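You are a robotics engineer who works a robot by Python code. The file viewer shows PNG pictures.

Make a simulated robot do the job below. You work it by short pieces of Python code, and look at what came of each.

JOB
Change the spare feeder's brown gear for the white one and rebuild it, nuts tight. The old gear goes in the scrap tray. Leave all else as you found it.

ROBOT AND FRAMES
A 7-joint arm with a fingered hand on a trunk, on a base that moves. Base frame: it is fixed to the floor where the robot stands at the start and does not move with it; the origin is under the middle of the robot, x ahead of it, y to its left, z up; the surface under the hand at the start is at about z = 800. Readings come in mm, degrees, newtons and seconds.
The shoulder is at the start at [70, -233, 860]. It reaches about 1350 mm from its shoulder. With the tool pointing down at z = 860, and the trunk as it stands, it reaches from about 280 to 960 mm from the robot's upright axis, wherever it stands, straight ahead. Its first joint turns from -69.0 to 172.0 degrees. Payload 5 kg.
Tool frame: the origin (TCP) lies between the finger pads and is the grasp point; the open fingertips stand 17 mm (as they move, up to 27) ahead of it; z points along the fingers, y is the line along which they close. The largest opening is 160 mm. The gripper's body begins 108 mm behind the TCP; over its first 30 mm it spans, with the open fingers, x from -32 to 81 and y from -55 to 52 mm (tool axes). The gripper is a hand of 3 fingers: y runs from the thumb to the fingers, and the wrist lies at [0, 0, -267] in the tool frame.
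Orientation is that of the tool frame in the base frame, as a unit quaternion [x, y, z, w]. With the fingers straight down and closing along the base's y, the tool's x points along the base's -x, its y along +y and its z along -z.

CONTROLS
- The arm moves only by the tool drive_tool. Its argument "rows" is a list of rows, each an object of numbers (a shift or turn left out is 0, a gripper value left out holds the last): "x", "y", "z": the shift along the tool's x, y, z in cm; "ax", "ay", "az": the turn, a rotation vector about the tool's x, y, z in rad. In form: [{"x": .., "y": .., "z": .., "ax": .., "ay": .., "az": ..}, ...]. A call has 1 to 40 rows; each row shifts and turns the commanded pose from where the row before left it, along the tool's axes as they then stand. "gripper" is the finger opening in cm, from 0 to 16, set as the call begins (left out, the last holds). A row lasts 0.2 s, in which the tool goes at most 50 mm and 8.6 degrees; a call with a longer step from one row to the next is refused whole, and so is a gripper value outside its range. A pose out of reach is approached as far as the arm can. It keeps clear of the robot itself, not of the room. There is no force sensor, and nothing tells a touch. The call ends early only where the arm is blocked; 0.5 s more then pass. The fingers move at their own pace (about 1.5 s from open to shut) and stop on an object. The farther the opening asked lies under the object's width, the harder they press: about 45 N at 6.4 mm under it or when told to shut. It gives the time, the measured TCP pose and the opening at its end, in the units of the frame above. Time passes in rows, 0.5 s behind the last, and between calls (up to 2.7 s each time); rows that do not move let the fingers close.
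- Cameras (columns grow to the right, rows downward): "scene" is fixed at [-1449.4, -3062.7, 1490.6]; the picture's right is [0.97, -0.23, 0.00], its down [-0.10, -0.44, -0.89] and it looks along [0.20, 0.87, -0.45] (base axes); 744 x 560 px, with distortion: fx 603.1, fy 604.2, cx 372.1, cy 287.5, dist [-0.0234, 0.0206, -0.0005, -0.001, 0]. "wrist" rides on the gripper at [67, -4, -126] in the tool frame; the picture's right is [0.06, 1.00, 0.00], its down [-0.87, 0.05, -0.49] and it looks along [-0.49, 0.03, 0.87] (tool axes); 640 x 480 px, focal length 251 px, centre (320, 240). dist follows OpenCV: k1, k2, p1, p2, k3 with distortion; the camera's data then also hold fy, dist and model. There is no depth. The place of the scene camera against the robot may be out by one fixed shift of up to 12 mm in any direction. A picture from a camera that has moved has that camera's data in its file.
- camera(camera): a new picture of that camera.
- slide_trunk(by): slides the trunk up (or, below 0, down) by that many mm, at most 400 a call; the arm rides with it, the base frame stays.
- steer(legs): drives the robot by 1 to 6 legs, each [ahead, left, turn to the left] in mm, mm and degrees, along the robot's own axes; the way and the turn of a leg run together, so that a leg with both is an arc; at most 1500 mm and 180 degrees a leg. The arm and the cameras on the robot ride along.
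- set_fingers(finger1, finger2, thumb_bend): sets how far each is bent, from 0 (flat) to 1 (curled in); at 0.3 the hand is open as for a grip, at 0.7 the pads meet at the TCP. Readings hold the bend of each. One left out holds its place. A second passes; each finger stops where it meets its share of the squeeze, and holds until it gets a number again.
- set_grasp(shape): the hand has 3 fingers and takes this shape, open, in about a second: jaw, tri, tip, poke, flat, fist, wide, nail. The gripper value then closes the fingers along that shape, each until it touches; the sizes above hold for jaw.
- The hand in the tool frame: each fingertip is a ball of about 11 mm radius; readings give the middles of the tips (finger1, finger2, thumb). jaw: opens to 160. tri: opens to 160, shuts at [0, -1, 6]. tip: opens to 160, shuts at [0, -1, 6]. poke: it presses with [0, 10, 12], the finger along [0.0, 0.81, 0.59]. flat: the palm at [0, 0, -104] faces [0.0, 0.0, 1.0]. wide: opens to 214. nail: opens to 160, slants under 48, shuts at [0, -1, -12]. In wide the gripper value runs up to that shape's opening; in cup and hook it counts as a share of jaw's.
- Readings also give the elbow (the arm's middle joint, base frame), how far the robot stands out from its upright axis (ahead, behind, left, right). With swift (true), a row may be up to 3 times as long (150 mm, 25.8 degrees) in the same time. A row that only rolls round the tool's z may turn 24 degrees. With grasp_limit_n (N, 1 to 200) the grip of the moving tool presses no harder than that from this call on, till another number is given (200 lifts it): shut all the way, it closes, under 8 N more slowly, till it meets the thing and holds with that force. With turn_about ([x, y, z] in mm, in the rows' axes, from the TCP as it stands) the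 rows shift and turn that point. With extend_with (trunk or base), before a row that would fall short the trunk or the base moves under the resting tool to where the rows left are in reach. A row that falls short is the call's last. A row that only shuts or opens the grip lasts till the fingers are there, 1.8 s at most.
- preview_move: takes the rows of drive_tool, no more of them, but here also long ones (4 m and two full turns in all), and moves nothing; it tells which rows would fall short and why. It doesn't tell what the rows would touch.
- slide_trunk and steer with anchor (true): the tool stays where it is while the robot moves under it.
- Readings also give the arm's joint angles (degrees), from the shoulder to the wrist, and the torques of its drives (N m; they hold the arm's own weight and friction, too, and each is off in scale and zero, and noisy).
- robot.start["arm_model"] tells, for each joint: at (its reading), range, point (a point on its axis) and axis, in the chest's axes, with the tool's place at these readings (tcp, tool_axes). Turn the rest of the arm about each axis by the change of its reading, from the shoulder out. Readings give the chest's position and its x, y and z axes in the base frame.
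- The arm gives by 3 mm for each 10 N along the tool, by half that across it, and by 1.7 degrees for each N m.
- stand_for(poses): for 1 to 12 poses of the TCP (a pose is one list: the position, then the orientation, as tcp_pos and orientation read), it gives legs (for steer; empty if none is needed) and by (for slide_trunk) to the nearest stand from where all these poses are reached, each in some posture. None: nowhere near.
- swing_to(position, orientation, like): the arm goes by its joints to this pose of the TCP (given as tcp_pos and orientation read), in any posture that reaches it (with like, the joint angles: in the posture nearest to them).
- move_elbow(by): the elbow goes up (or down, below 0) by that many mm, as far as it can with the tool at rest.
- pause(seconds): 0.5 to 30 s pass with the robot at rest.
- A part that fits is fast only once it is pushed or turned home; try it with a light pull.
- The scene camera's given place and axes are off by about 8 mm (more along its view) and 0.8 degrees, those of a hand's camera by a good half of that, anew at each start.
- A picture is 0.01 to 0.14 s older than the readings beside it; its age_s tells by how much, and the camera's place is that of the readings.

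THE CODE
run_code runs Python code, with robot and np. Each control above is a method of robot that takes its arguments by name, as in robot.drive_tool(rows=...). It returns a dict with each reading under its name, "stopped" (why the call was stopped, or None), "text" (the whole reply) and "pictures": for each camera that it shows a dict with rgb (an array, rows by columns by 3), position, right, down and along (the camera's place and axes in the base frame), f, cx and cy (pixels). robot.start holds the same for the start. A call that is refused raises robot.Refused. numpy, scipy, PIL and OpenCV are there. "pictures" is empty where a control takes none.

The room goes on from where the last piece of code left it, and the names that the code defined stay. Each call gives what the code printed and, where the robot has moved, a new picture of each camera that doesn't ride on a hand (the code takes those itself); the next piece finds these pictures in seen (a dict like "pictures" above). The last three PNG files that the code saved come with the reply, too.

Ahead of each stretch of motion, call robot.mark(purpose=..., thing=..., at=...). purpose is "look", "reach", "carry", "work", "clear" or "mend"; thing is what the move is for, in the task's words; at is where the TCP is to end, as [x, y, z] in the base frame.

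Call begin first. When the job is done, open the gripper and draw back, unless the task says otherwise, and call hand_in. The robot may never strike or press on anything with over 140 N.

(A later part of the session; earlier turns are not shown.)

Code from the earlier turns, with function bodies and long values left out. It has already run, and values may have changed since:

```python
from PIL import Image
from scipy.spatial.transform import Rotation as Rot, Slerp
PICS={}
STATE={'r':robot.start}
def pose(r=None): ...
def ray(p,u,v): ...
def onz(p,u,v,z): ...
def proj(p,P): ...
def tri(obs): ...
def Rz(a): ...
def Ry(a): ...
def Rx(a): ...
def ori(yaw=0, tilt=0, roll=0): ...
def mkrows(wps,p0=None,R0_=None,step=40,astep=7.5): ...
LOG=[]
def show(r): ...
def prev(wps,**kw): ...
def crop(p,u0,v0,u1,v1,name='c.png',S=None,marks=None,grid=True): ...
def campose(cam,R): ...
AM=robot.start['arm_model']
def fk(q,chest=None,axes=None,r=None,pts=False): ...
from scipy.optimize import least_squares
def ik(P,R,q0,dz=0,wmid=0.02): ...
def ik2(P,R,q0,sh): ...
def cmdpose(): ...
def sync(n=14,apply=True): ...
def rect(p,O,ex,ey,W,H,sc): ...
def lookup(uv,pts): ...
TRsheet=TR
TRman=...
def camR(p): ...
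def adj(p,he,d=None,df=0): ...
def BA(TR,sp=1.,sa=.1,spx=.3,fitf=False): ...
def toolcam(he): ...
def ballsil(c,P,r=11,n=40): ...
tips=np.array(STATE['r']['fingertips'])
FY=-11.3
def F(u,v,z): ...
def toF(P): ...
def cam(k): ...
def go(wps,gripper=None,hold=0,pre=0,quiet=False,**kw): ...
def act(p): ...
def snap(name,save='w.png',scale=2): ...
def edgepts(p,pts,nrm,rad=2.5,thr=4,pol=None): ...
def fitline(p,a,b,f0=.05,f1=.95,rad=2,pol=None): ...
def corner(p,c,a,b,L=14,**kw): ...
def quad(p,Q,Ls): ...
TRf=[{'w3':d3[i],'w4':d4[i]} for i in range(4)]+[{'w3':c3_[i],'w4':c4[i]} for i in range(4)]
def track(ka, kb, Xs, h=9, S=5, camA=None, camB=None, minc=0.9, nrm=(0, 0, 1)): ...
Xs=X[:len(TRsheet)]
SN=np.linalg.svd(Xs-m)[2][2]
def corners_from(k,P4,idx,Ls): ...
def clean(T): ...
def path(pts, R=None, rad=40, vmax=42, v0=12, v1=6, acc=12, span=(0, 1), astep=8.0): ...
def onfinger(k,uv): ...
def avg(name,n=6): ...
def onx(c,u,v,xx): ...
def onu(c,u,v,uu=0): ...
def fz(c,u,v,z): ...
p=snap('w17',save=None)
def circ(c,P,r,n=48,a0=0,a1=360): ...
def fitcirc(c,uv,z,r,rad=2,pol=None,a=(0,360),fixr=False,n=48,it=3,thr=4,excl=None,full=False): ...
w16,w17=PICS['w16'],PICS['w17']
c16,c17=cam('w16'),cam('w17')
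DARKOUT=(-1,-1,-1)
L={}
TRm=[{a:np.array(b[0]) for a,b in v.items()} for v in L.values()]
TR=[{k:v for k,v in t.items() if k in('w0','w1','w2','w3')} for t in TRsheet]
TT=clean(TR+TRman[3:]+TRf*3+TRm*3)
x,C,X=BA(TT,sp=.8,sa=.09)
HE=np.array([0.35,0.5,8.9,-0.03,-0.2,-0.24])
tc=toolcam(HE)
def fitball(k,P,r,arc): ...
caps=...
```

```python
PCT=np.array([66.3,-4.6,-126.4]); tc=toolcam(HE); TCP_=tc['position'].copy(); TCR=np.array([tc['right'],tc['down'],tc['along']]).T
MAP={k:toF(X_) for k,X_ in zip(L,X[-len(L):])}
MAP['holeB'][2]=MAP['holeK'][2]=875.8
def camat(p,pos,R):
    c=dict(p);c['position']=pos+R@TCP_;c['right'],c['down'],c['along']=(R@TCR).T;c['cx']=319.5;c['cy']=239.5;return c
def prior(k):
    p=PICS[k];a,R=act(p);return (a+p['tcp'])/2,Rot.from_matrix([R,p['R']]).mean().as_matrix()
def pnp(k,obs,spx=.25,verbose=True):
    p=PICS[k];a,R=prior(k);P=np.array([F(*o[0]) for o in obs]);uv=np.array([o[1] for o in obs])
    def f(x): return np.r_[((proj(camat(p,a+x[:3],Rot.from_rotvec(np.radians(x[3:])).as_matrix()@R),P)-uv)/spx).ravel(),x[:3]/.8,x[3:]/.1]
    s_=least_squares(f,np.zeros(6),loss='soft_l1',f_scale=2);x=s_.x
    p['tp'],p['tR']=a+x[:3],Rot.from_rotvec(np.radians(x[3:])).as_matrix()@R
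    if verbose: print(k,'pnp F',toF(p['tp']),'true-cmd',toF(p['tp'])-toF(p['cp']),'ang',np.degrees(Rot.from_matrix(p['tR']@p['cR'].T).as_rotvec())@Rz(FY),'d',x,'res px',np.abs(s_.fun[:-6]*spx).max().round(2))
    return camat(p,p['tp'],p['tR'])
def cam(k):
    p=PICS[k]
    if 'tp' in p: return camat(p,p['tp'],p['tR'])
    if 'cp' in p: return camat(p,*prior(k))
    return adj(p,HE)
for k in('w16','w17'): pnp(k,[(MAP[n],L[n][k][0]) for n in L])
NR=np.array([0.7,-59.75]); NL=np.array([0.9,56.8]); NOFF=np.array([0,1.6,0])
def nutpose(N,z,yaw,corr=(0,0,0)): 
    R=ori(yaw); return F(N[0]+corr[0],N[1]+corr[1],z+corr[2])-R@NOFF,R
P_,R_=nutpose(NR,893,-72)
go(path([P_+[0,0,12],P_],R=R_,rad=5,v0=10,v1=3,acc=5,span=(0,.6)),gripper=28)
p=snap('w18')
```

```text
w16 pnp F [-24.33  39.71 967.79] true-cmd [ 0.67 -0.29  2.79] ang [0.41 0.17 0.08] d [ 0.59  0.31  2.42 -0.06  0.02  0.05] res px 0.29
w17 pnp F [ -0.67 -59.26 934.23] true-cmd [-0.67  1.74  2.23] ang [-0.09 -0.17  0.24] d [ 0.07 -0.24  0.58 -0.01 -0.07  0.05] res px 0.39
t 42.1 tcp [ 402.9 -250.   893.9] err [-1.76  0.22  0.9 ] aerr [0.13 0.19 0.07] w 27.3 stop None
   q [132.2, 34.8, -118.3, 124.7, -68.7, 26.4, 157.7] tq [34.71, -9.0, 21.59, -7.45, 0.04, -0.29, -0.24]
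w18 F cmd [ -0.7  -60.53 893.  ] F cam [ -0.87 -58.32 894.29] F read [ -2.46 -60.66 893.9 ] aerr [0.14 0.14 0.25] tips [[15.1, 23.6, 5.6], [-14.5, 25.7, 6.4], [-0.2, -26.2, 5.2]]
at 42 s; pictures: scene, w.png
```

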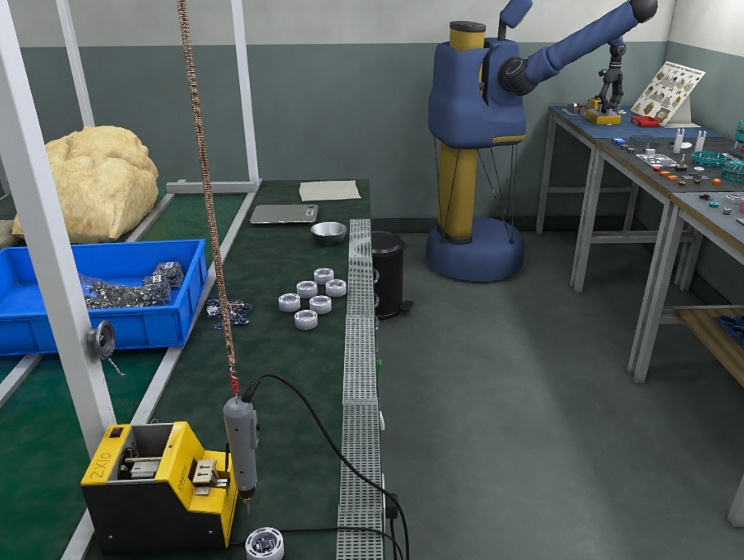

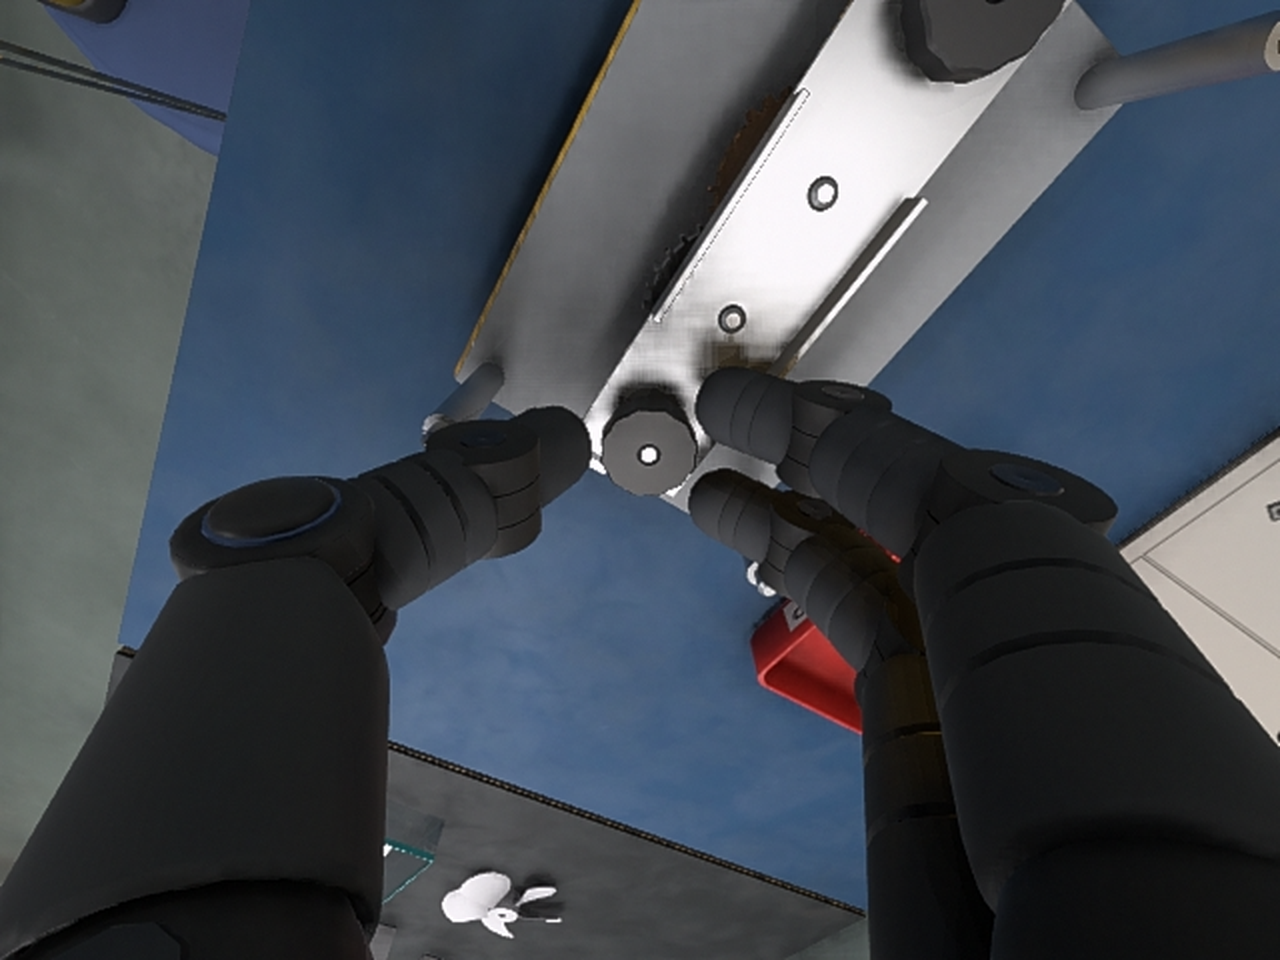

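```python
def lmk(k,names):
    c=cam(k);out={}
    for n in names:
        P=F(*MAP[n]);uv=proj(c,P)[0]
        if n.startswith('stud') or n.startswith('pin'): q,r_=fitcirc(c,uv,P[2],2.1,rad=2.5,pol=DARKOUT)
        elif n.startswith('hole'): q,r_=fitcirc(c,uv,P[2],3.7,rad=2.5,pol=(1,1,1))
        elif n.startswith('nut'): q,r_=fitcirc(c,uv,P[2],13,rad=2.5)
        out[n]=q;print('  ',n,uv,q,round(r_,2))
    return out
def intool(k,Pf): p=PICS[k];return p['tR'].T@(F(*Pf)-p['tp'])
avg('w18',3)
o=lmk('w18',['studR','holeK','holeB']); o['baseNR']=np.array([227.3,187.3])
c18=pnp('w18',[(MAP[n],v) for n,v in o.items()])
print(intool('w18',MAP['studR']))
c16,c17=cam('w16'),cam('w17')
crop('w18',280,80,480,260,'a.png')
for n,ob in dict(farflL=[(c16,302.5,230.5),(c17,436.7,112.3),(c18,463.6,100.3)],farflLfoot=[(c16,302.5,224.5),(c17,429.5,110.3),(c18,452,98.8)],nearflR=[(c17,331,147.8),(c18,328.7,161.5)]).items():
    X_,e=tri(ob);print(n,toF(X_),e)
```

```text
[75, 72, 77, 77]
   studR [323.95 228.33] [323.97 227.05] 2.15
   holeK [365.97 160.2 ] [365.52 159.13] 3.69
   holeB [411.9   97.17] [410.93  96.5 ] 3.63
w18 pnp F [ -1.45 -59.7  895.57] true-cmd [-0.76  0.83  2.57] ang [0.05 0.2  0.21] d [ 0.17 -0.25  1.48 -0.05  0.02  0.05] res px 0.88
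[-0.93  1.84  6.83]
farflL [ 19.56  26.59 883.68] [0.25, 0.27, 0.09]
farflLfoot [ 17.86  26.18 875.31] [0.01, 0.08, 0.09]
nearflR [-17.64 -28.27 891.42] [0.16, 0.16]
at 42 s; pictures: a.png
```

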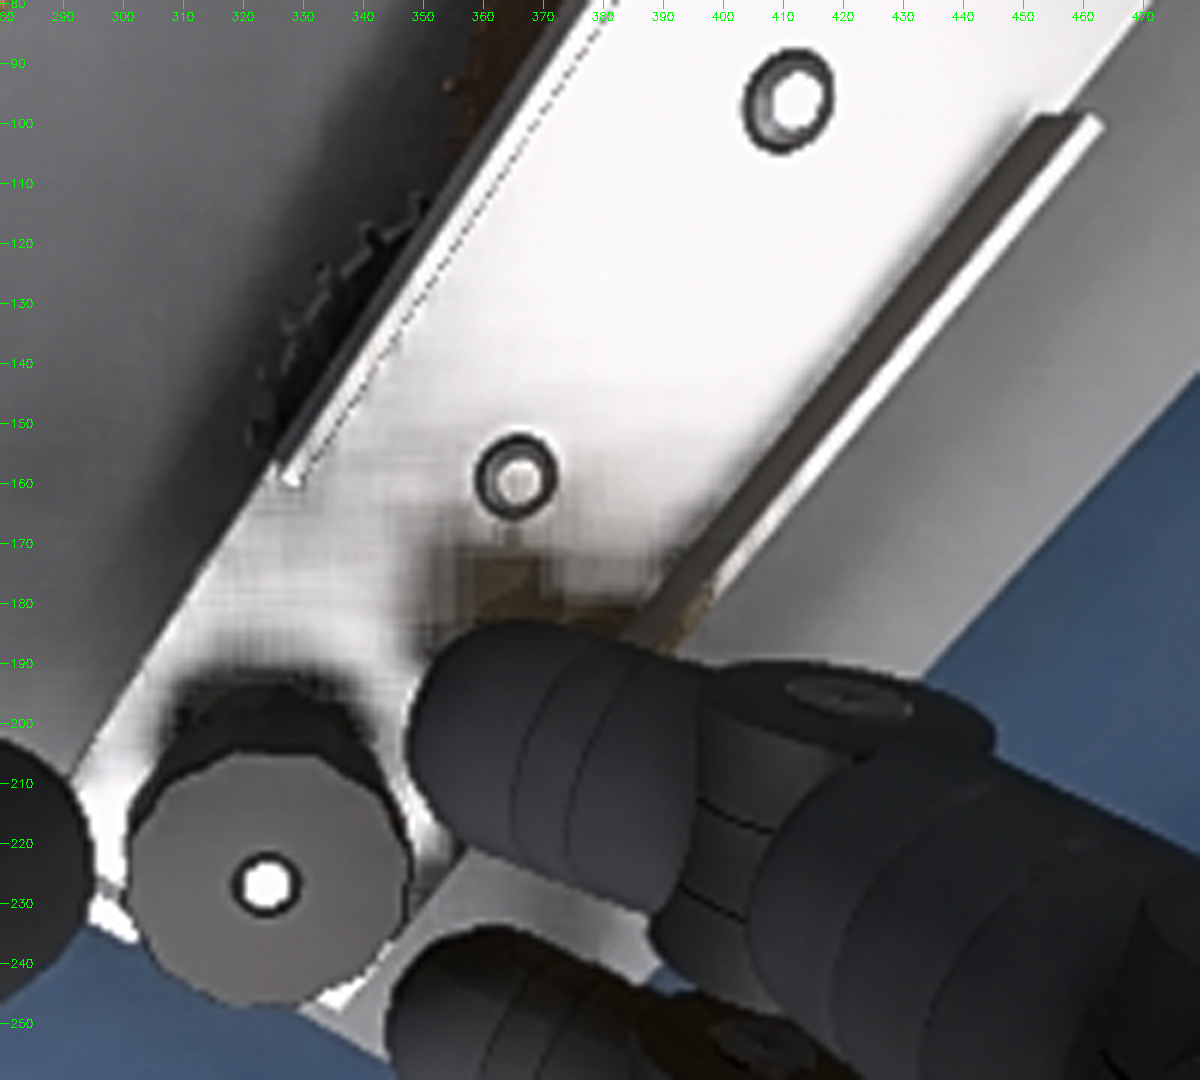

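```python
def turn(N,z0,z1,y0,y1,corr=(0,0,0),da=8.3):
    n=int(np.ceil(abs(y1-y0)/da)); return [nutpose(N,z0+(z1-z0)*t,y0+(y1-y0)*t,corr)+(49,8.55) for t in np.arange(1,n+1)/n]
CR=(0.8,-0.8,0)
go([nutpose(NR,890.2,-72,CR)])
go([],gripper=0,grasp_limit_n=45)
p=snap('w19',save=None); crop('w19',270,150,400,280,'a.png')
robot.mark(purpose='work',thing="unscrew the right nut",at=F(*NR,891).tolist())
go(turn(NR,890.2,890.3,-72,-56,CR,da=4))
p=snap('w20',save=None); crop('w20',270,150,400,280,'b.png')
```

```text
t 42.8 tcp [ 405.2 -250.8  892.6] err [-0.08  0.36  2.4 ] aerr [0.23 0.12 0.07] w 26.2 stop None
   q [132.1, 34.9, -118.4, 124.7, -68.7, 26.2, 157.5] tq [32.82, -8.83, 20.66, -6.84, 0.2, -0.65, -0.23]
t 43.7 tcp [ 404.5 -249.6  891.4] err [-0.78  1.56  1.2 ] aerr [0.   0.   0.07] w 17.3 stop None
   q [132.0, 34.8, -118.4, 124.7, -68.7, 26.1, 157.6] tq [33.98, -9.17, 21.96, -9.3, 0.24, -0.84, -0.11]
w19 F cmd [  0.1  -61.33 890.2 ] F cam [ -0.27 -59.75 891.22] F read [ -0.97 -59.95 891.4 ] aerr [0.04 0.1  0.27] tips [[15.2, 18.5, 6.2], [-14.8, 17.7, 5.7], [0.3, -20.6, 4.9]]
t 45.0 tcp [ 404.  -251.1  891.6] err [-1.48  0.46  1.3 ] aerr [-0.05  0.16  0.05] w 17.6 stop None
   q [132.5, 34.5, -119.4, 124.6, -68.1, 26.3, 141.6] tq [37.02, -7.75, 22.63, -13.25, -0.02, -2.89, 0.0]
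w20 F cmd [  0.37 -61.69 890.3 ] F cam [ -0.38 -61.74 891.09] F read [ -1.17 -61.52 891.6 ] aerr [-0.15  0.21  0.23] tips [[14.9, 17.4, 4.8], [-15.1, 15.9, 3.7], [-0.9, -20.6, 4.1]]
at 45 s; pictures: scene, a.png, b.png
```

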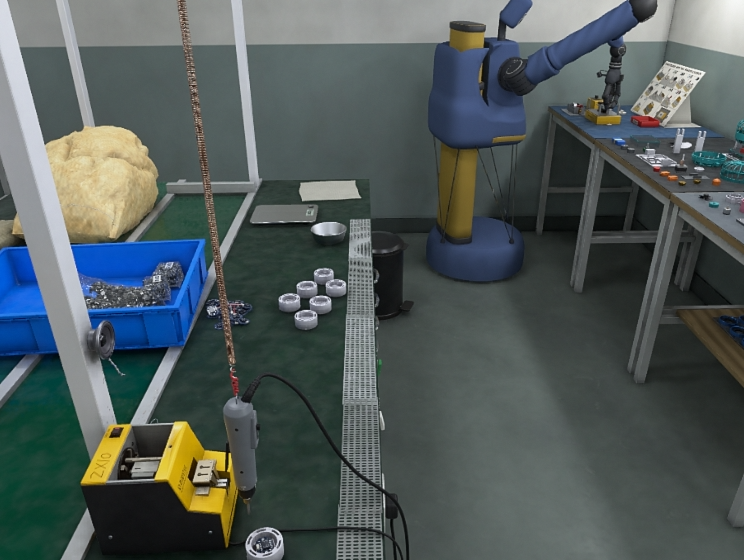

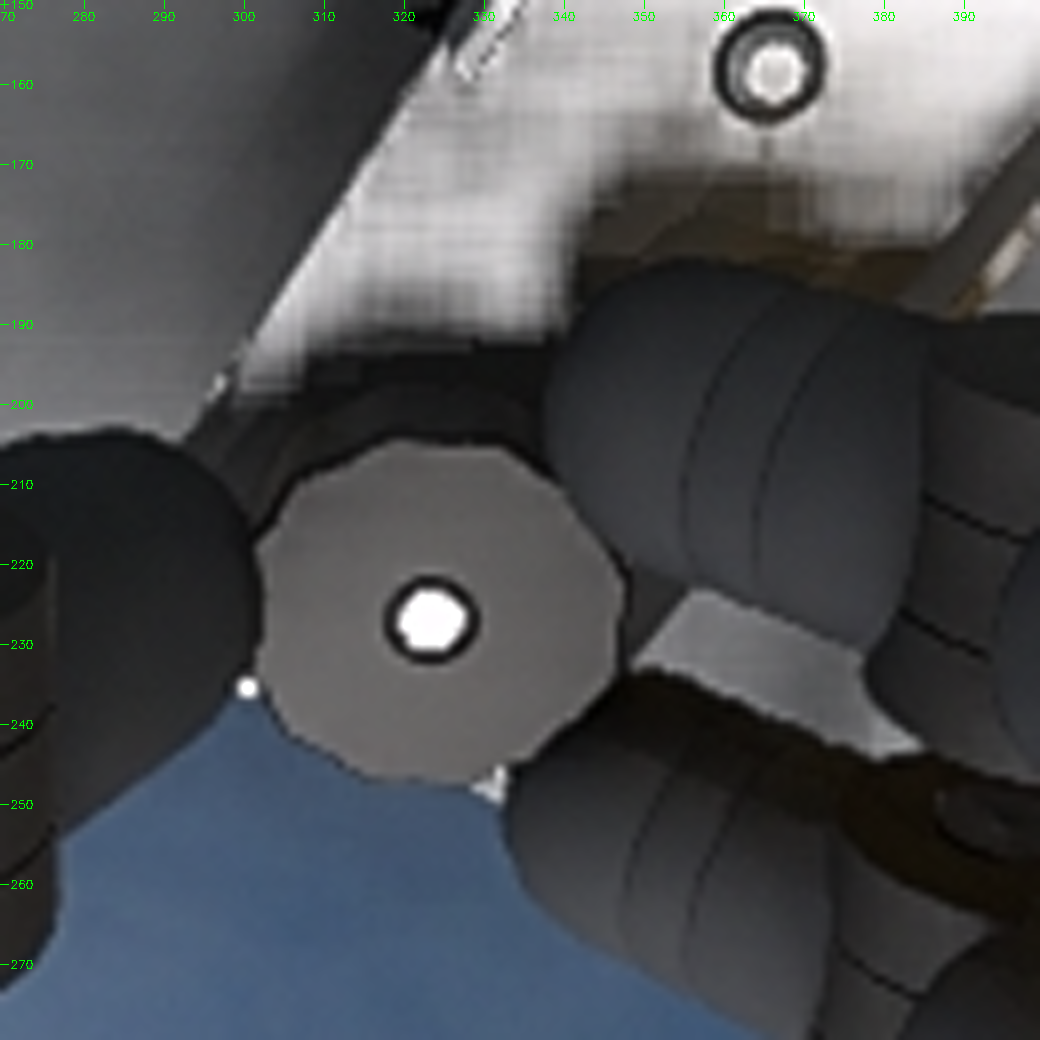

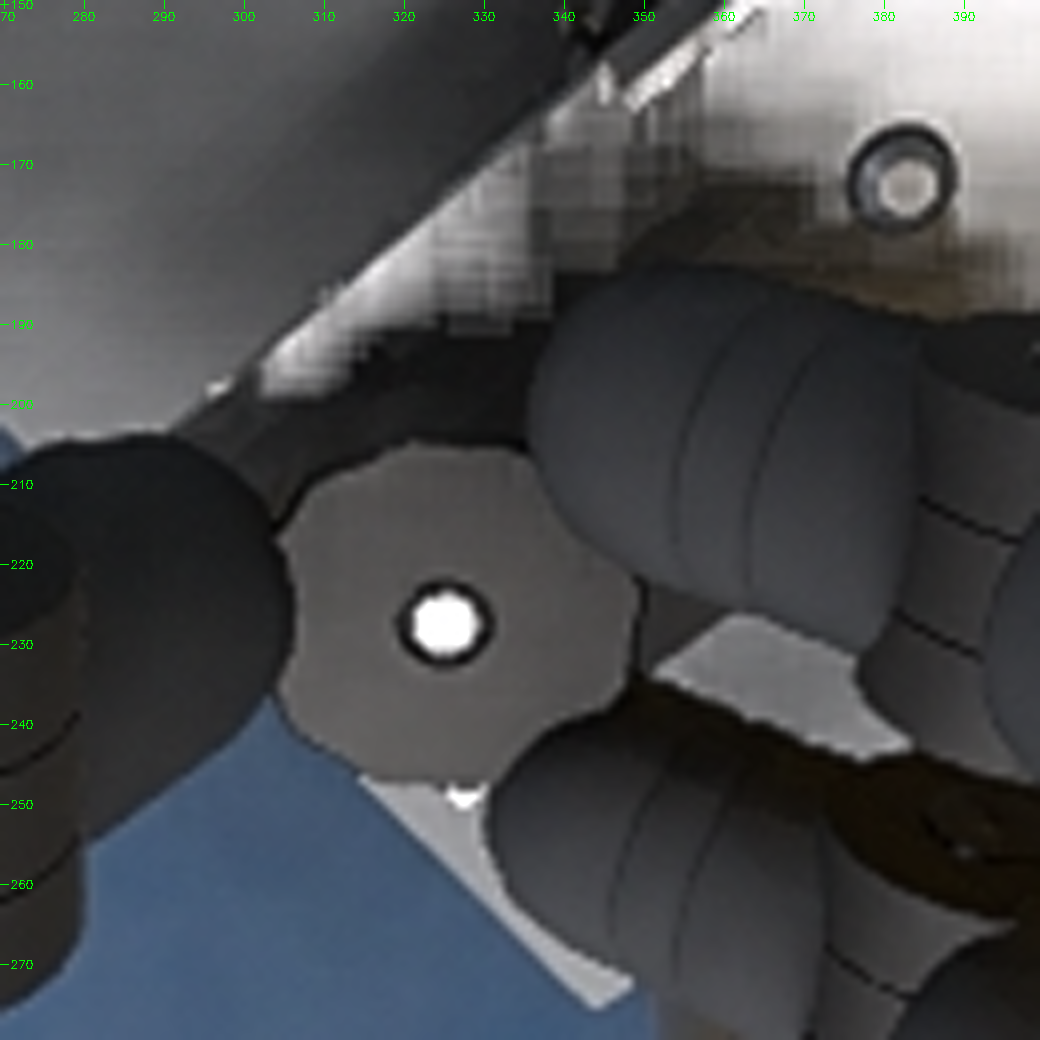

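```python
def jac(r):
    q=r['joint angles'];C=np.array(r['chest axes']).T;T=np.eye(4);A=[];P=[]
    for i in range(7):
        a=np.array(AM['axis'][i]);a/=np.linalg.norm(a);pt=np.array(AM['point'][i])
        P.append(T[:3,:3]@pt+T[:3,3]);A.append(T[:3,:3]@a)
        Rr=Rot.from_rotvec(a*np.radians(q[i]-AM['at'][i])).as_matrix();M=np.eye(4);M[:3,:3]=Rr;M[:3,3]=pt-Rr@pt;T=T@M
    p=T[:3,:3]@np.array(AM['tcp'])+T[:3,3]
    return np.array([C@np.cross(a,p-pp)/1000 for a,pp in zip(A,P)])
def force(r,base):
    J=jac(r);d=np.array(r['joint torques'])-np.array(base);wt=1/np.array([1.3,.8,.9,1.,.15,.15,1])
    Fv=np.linalg.lstsq(J*wt[:,None],d*wt,rcond=None)[0]
    return Fv@Rz(FY)
B_R=[34.2,-8.2,21.8,-8.4,-0.05,-0.22,-0.2]
for l in LOG[-5:]: print(force(l,B_R))
for k in('w19','w20'):
    o=lmk(k,['studR','holeK','holeB']);pnp(k,[(MAP[n],v) for n,v in o.items()]);print(intool(k,MAP['studR']))
```

```text
[ 0.04 -0.42  1.01]
[ 0.08  0.32 -0.75]
[ 1.31  0.93 -4.47]
[ 2.15  1.23 -1.21]
[9.84 1.35 1.48]
   studR [322.76 229.19] [323.46 227.1 ] 2.18
   holeK [365.66 159.58] [365.72 157.93] 3.67
   holeB [412.75  94.89] [412.25  93.79] 3.62
w19 pnp F [ -0.62 -60.39 892.93] true-cmd [-0.73  0.94  2.73] ang [0.03 0.04 0.13] d [-0.11 -0.53  1.62  0.02 -0.01 -0.04] res px 0.18
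[0.09 1.44 4.19]
   studR [325.15 227.93] [325.16 227.56] 2.16
   holeK [383.04 172.47] [382.19 172.19] 3.74
   holeB [443.15 125.78] [441.53 125.59] 3.65
w20 pnp F [ -0.82 -61.42 892.32] true-cmd [-1.19  0.27  2.02] ang [-0.08  0.14  0.03] d [-0.    0.22  0.97  0.05 -0.03 -0.11] res px 0.29
[0.27 2.29 3.58]
at 45 s; pictures: none, as the robot has not moved
```

```python
CR=(-0.1,-0.7,0)
r=go(turn(NR,890.3,890.8,-56,58,CR)); print(force(r,B_R))
p=snap('w21'); crop('w21',270,150,400,280,'b.png')
```

```text
t 48.1 tcp [ 408.4 -251.   890.6] err [ 1.1   0.24 -0.2 ] aerr [0.2  0.11 0.15] w 17.6 stop None
   q [136.8, 32.4, -125.4, 124.7, -62.1, 27.4, 28.2] tq [33.93, -10.01, 21.93, -6.38, 0.46, 1.59, 0.0]
[-6.76  0.65  0.76]
w21 F cmd [  2.1  -61.02 890.8 ] F cam [  1.77 -59.42 891.59] F read [  3.13 -60.56 890.6 ] aerr [0.14 0.1  0.2 ] tips [[14.9, 17.4, 4.8], [-14.9, 16.7, 5.0], [-0.9, -20.6, 4.1]]
at 48 s; pictures: scene, w.png, b.png
```

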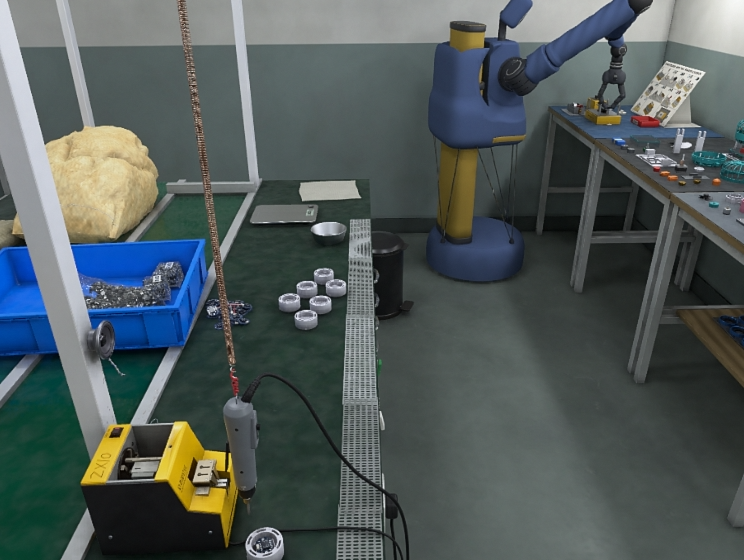

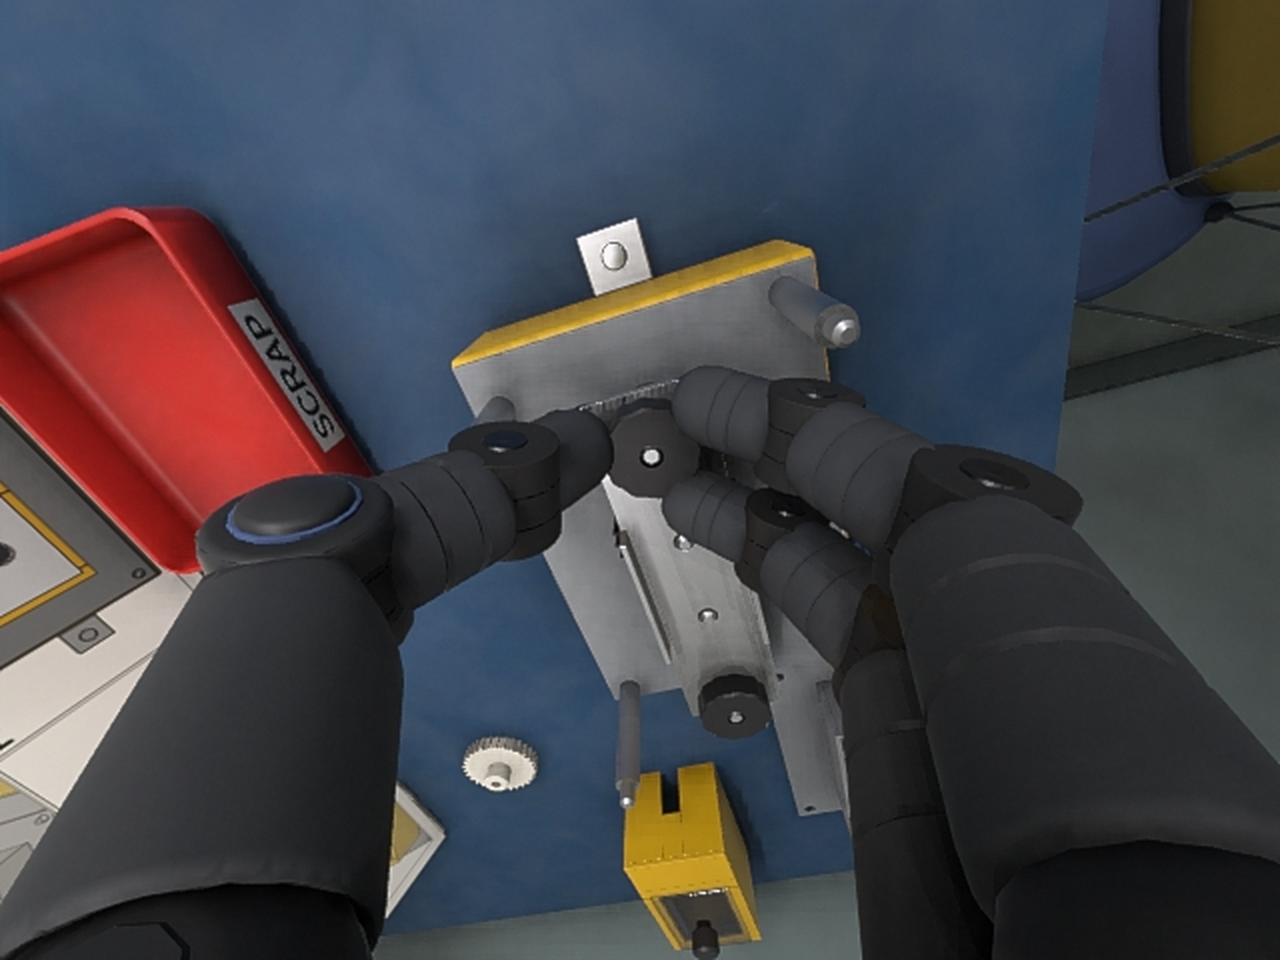

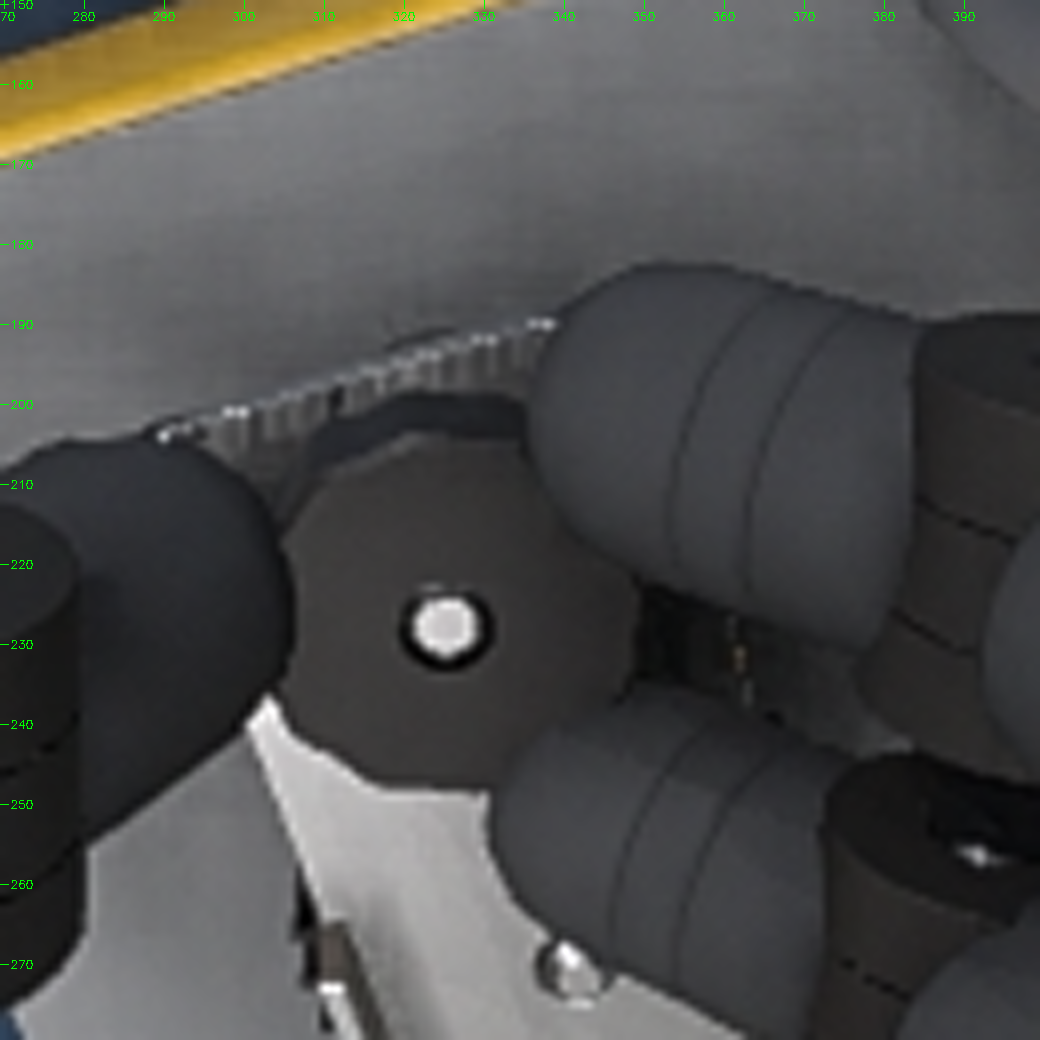

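```python
POSTS=dict(NR=(-49.6,-81.3),FR=(51,-71.3),NL=(-49.6,78.6),FL=(51,78.8))
def clear(P,R,fy=17.2,ty=-20.6,cyl=True):
    # smallest gap between the distal links / knuckles and the posts (vision frame)
    out={}
    al=np.radians(np.interp(fy,[11,18,25,36,60],[60,57,53,48,32]));at=np.radians(np.interp(-ty,[12,21,27,38,62],[30,26,25,19,8]))
    fing=[(np.array([xx,fy,5.5]),np.array([xx,fy+27.5*np.sin(al),5.5-27.5*np.cos(al)]),10,10.7,11) for xx in(15,-15)]+[(np.array([0,ty,4.5]),np.array([0,ty-24*np.sin(at),4.5-24*np.cos(at)]),12,13,12.5)]
    for n,(u,v) in POSTS.items():
        pts=np.vstack([circ(None,F(u,v,z),r_,16) for z,r_ in((902,2),(900,3),(896,3),(893.5,5),(888,5),(882,5),(875,5),(868,5),(860,5))]);T=(pts-P)@R;g=[]
        for a,b,r1,r2,hw in fing:
            t=np.clip((T-a)@(b-a)/((b-a)@(b-a)),0,1);g.append((np.linalg.norm(T-a-t[:,None]*(b-a),axis=1)-r1).min())
            if cyl:
                d=T-b;e=np.c_[np.abs(d[:,0])-hw,np.hypot(d[:,1],d[:,2])-r2];g.append((np.linalg.norm(np.maximum(e,0),axis=1)+np.minimum(e.max(1),0)).min())
        out[n]=min(g)
    return min(out.values())
NOFF=np.array([0.2,2.4,0])
for N,ys in((NR,range(-85,256,10)),(NL,range(-75,266,10))):
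    print([(y,round(clear(*nutpose(N,892.5,y),cyl=False),1).item(),round(clear(*nutpose(N,892.5,y)),1).item(),round(clear(*nutpose(N,892.5,y),fy=24.5,ty=-26),1).item()) for y in ys])
def nutstud(k):
    c=camat(PICS[k],np.zeros(3),np.diag([1.,-1,-1]))
    a,ra=fitcirc(c,(325,227.5),-3.7,2.15,rad=2,pol=DARKOUT); b,rb=fitcirc(c,a,-3.7,3.2,rad=1.25,pol=(1,1,1))
    print(k,'stud',a,round(ra,2),'hole',b,round(rb,2),'d',b-a)
for k in('w19','w20','w21'): nutstud(k)
```

```text
[(-85, -0.5, -3.7, -4.0), (-75, 4.6, 1.5, 1.5), (-65, 9.4, 6.3, 1.9), (-55, 14.1, 8.3, 6.5), (-45, 18.2, 14.3, 13.4), (-35, 21.0, 20.5, 20.4), (-25, 24.1, 24.1, 26.8), (-15, 27.6, 27.6, 31.9), (-5, 31.3, 31.3, 32.9), (5, 27.9, 27.8, 28.0), (15, 23.3, 22.5, 22.7), (25, 18.7, 16.5, 16.4), (35, 14.3, 10.5, 9.6), (45, 10.3, 4.4, 2.7), (55, 7.0, 3.9, -0.3), (65, 5.7, 2.1, 0.5), (75, 1.9, -2.3, -4.0), (85, 1.7, 0.9, -4.4), (95, 5.5, 2.8, -2.6), (105, 7.8, 3.3, -0.9), (115, 2.7, 1.8, -3.6), (125, 1.0, -1.1, -5.8), (135, 3.8, -0.5, -0.7), (145, 9.0, 6.2, 6.2), (155, 14.0, 12.6, 13.2), (165, 18.6, 18.2, 18.6), (175, 19.0, 19.0, 19.4), (185, 15.3, 14.8, 15.3), (195, 10.6, 9.2, 10.0), (205, 5.7, 3.0, 3.0), (215, 0.4, -2.4, -2.4), (225, -1.9, -3.1, -7.9), (235, 0.9, -0.8, -5.8), (245, 6.8, 1.5, 0.1), (255, 1.9, -0.5, -5.3)]
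[(-75, 8.1, 3.4, -0.9), (-65, 2.9, 1.9, -3.5), (-55, 1.0, -1.0, -5.9), (-45, 3.6, -0.8, -0.7), (-35, 8.7, 5.8, 5.8), (-25, 13.7, 12.3, 12.8), (-15, 18.4, 17.9, 18.4), (-5, 18.0, 17.3, 18.1), (5, 13.2, 11.6, 11.8), (15, 8.2, 4.8, 4.8), (25, 3.2, -0.9, -1.0), (35, 1.4, 0.1, -5.1), (45, 4.0, 2.6, -2.9), (55, 9.3, 4.4, 0.7), (65, 4.5, 2.7, -2.8), (75, 1.4, 0.3, -4.9), (85, 2.7, -1.5, -2.0), (95, 7.5, 3.9, 2.7), (105, 8.6, 7.4, 3.0), (115, 10.4, 6.4, 2.0), (125, 13.9, 8.0, 6.1), (135, 18.0, 14.0, 13.1), (145, 22.5, 20.2, 20.0), (155, 27.2, 26.4, 26.5), (165, 31.8, 31.7, 31.9), (175, 30.6, 30.5, 30.7), (185, 26.0, 24.9, 24.9), (195, 21.4, 18.6, 18.3), (205, 17.0, 12.6, 11.4), (215, 13.0, 7.0, 4.3), (225, 9.9, 7.0, 2.6), (235, 8.7, 7.7, 3.3), (245, 6.4, 2.5, 2.5), (255, 2.0, -1.9, -3.6), (265, 1.5, 0.7, -4.6)]
w19 stud [323.46 227.1 ] 2.2 hole [323.43 227.15] 3.36 d [-0.03  0.05]
w20 stud [325.16 227.56] 2.18 hole [325.2  227.59] 3.39 d [0.04 0.03]
w21 stud [325.23 227.86] 2.1 hole [325.35 228.18] 3.32 d [0.11 0.31]
at 48 s; pictures: none, as the robot has not moved
```

```python
def regrip(N,z,y0,y1,corr,lift=7,w=27):
    n=int(np.ceil(abs(y1-y0)/17)); ts=np.r_[0,(1-np.cos(np.pi*np.arange(1,n+2)/(n+1)))/2]
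    ts=.5*ts+.5*np.linspace(0,1,len(ts))
    wps=[nutpose(N,z+lift,y0,corr)+(49,25)]+[nutpose(N,z+lift,y0+(y1-y0)*t,corr)+(49,25) for t in ts[1:]]+[nutpose(N,z+lift,y1,corr)+(49,25),nutpose(N,z,y1,corr)+(49,25)]
    return go(wps,gripper=w,pre=1,swift=True,quiet=True)
CR=(0.3,-0.5,0)
TOT={'R':130}
regrip(NR,890.3,58,-75,CR)
p=snap('w22',save=None); crop('w22',270,150,400,280,'a.png',S=6); nutstud('w22')
o=lmk('w22',['studR','holeK','holeB']);pnp('w22',[(MAP[n],v) for n,v in o.items()]);print(intool('w22',MAP['studR']), force(STATE['r'],B_R))
```

```text
w22 F cmd [ -1.06 -61.49 890.3 ] F cam [ -0.97 -59.44 893.3 ] F read [ -0.7  -60.82 891.6 ] aerr [-0.15  0.15 -0.07] tips [[14.9, 20.9, 5.8], [-15.0, 23.6, 6.4], [-0.3, -24.6, 5.0]]
w22 stud [324.52 227.03] 2.19 hole [324.48 227.11] 3.34 d [-0.04  0.08]
   studR [323.4  227.91] [324.52 227.03] 2.19
   holeK [362.53 156.32] [363.46 155.6 ] 3.68
   holeB [405.9   88.73] [406.45  88.38] 3.64
w22 pnp F [ -1.25 -60.54 893.26] true-cmd [-0.19  0.95  2.96] ang [-0.09  0.13 -0.13] d [-0.49 -0.32  0.8   0.02 -0.01 -0.03] res px 0.13
[0.03 2.08 4.51] [-0.04  1.29 -1.65]
at 52 s; pictures: scene, a.png
```

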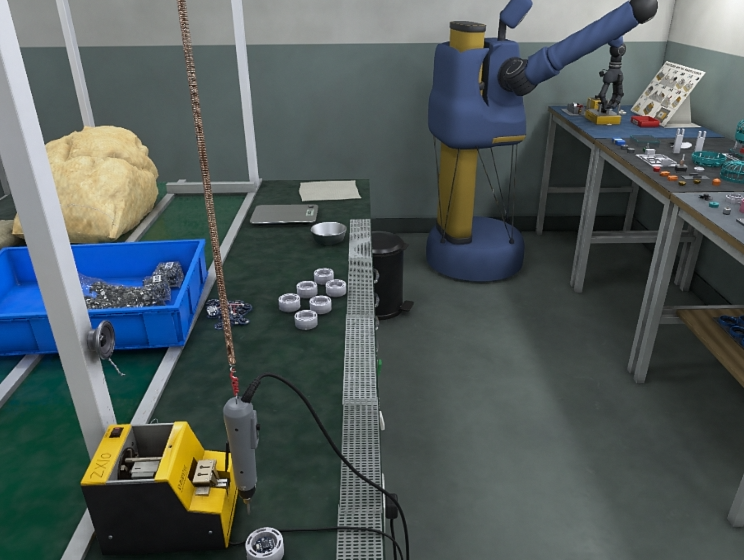

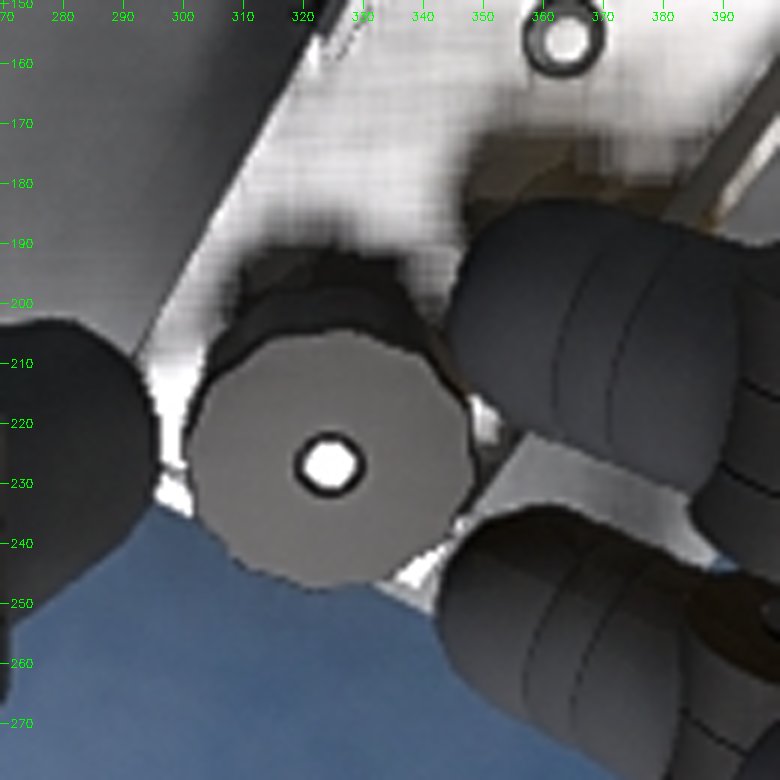

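```python
r=go(turn(NR,890.3,894,-75,-50,CR,da=6.5),gripper=0,grasp_limit_n=45,pre=1); print(force(r,B_R)); TOT['R']+=25
p=snap('w23',save=None); crop('w23',270,150,400,280,'a.png',S=6); nutstud('w23')
o=lmk('w23',['holeK','holeB']);pnp('w23',[(MAP[n],v) for n,v in o.items()]);print(intool('w23',MAP['studR']))
```

```text
t 53.7 tcp [ 405.2 -253.4  892.3] err [ 0.54 -1.43 -1.7 ] aerr [-0.55 -0.63 -0.82] w 18.3 stop None
   q [133.3, 34.4, -119.7, 125.2, -67.9, 25.7, 137.0] tq [39.31, -9.26, 26.87, -10.81, -0.1, 0.43, -0.52]
[-2.56 -0.13 12.35]
w23 F cmd [ -0.34 -62.25 894.  ] F cam [  1.18 -62.96 892.37] F read [  0.46 -63.54 892.3 ] aerr [-0.6  -0.57 -0.78] tips [[14.2, 17.3, 5.6], [-14.7, 19.0, 7.5], [-0.1, -19.1, 3.3]]
w23 stud [326.58 224.15] 2.17 hole [326.61 224.31] 3.34 d [0.03 0.16]
   holeK [387.39 173.12] [387.31 172.62] 3.85
   holeB [450.26 132.21] [449.91 131.78] 3.67
w23 pnp F [  0.94 -63.34 892.72] true-cmd [ 1.29 -1.09 -1.28] ang [-0.43 -0.7  -0.81] d [ 0.1  -0.1   0.38  0.01 -0.   -0.  ] res px 0.07
[2.7  2.65 3.95]
at 54 s; pictures: scene, a.png
```

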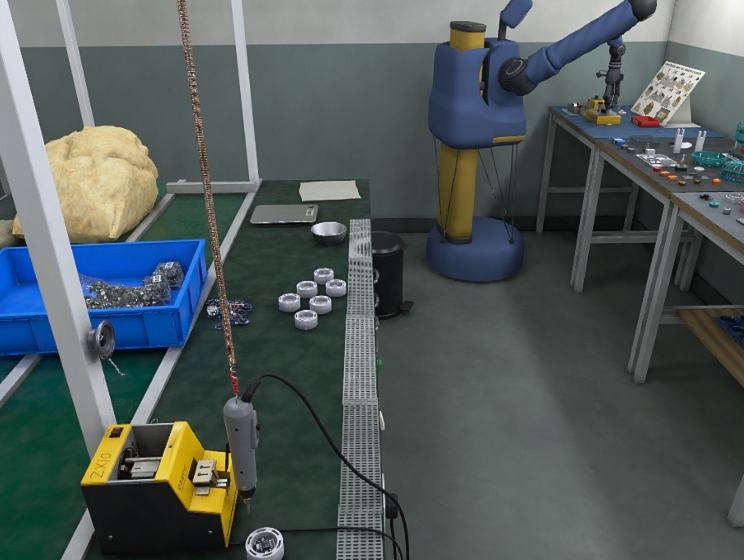

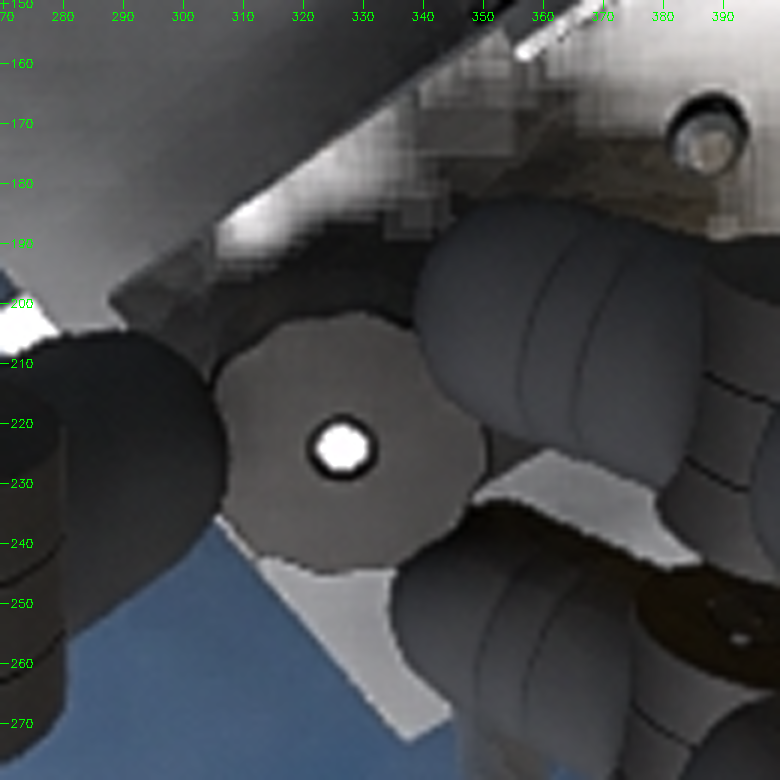

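```python
Image.fromarray(PICS['w23']['rgb']).resize((1280,960),Image.LANCZOS).save('w.png')
crop('w23',340,110,470,220,'a.png'); crop('w20',340,110,470,220,'b.png')
print(STATE['r']['text'])
```

```text
clock: 53.7
tcp_pos: [405.2, -253.4, 892.3]
orientation: [0.429, 0.903, -0.002, 0.007]
width: 18.3
shape: jaw
bend: [0.66, 0.66, 0.65]
fingertips: [[14.2, 17.3, 5.6], [-14.7, 19.0, 7.5], [-0.1, -19.1, 3.3]]
joint angles: [133.3, 34.4, -119.7, 125.2, -67.9, 25.7, 137.0]
joint torques: [39.31, -9.26, 26.87, -10.81, -0.1, 0.43, -0.52]
elbow: [225.8, -627.8, 1377.0]
joints allow a turn about the tool's z of: [30.0, -310.0]
trunk travel left (down, up): [-450.0, 490.0]
robot x, y, heading: [-207.2, -100.9, -0.5]
stands out: [683.0, 280.0, 280.0, 623.0]
chest position: [-201.2, -103.8, 1059.3]
chest axes: [[1.0, -0.0072, -0.0045], [0.0072, 1.0, 0.0036], [0.0045, -0.0036, 1.0]]
at 54 s; pictures: w.png, a.png, b.png
```

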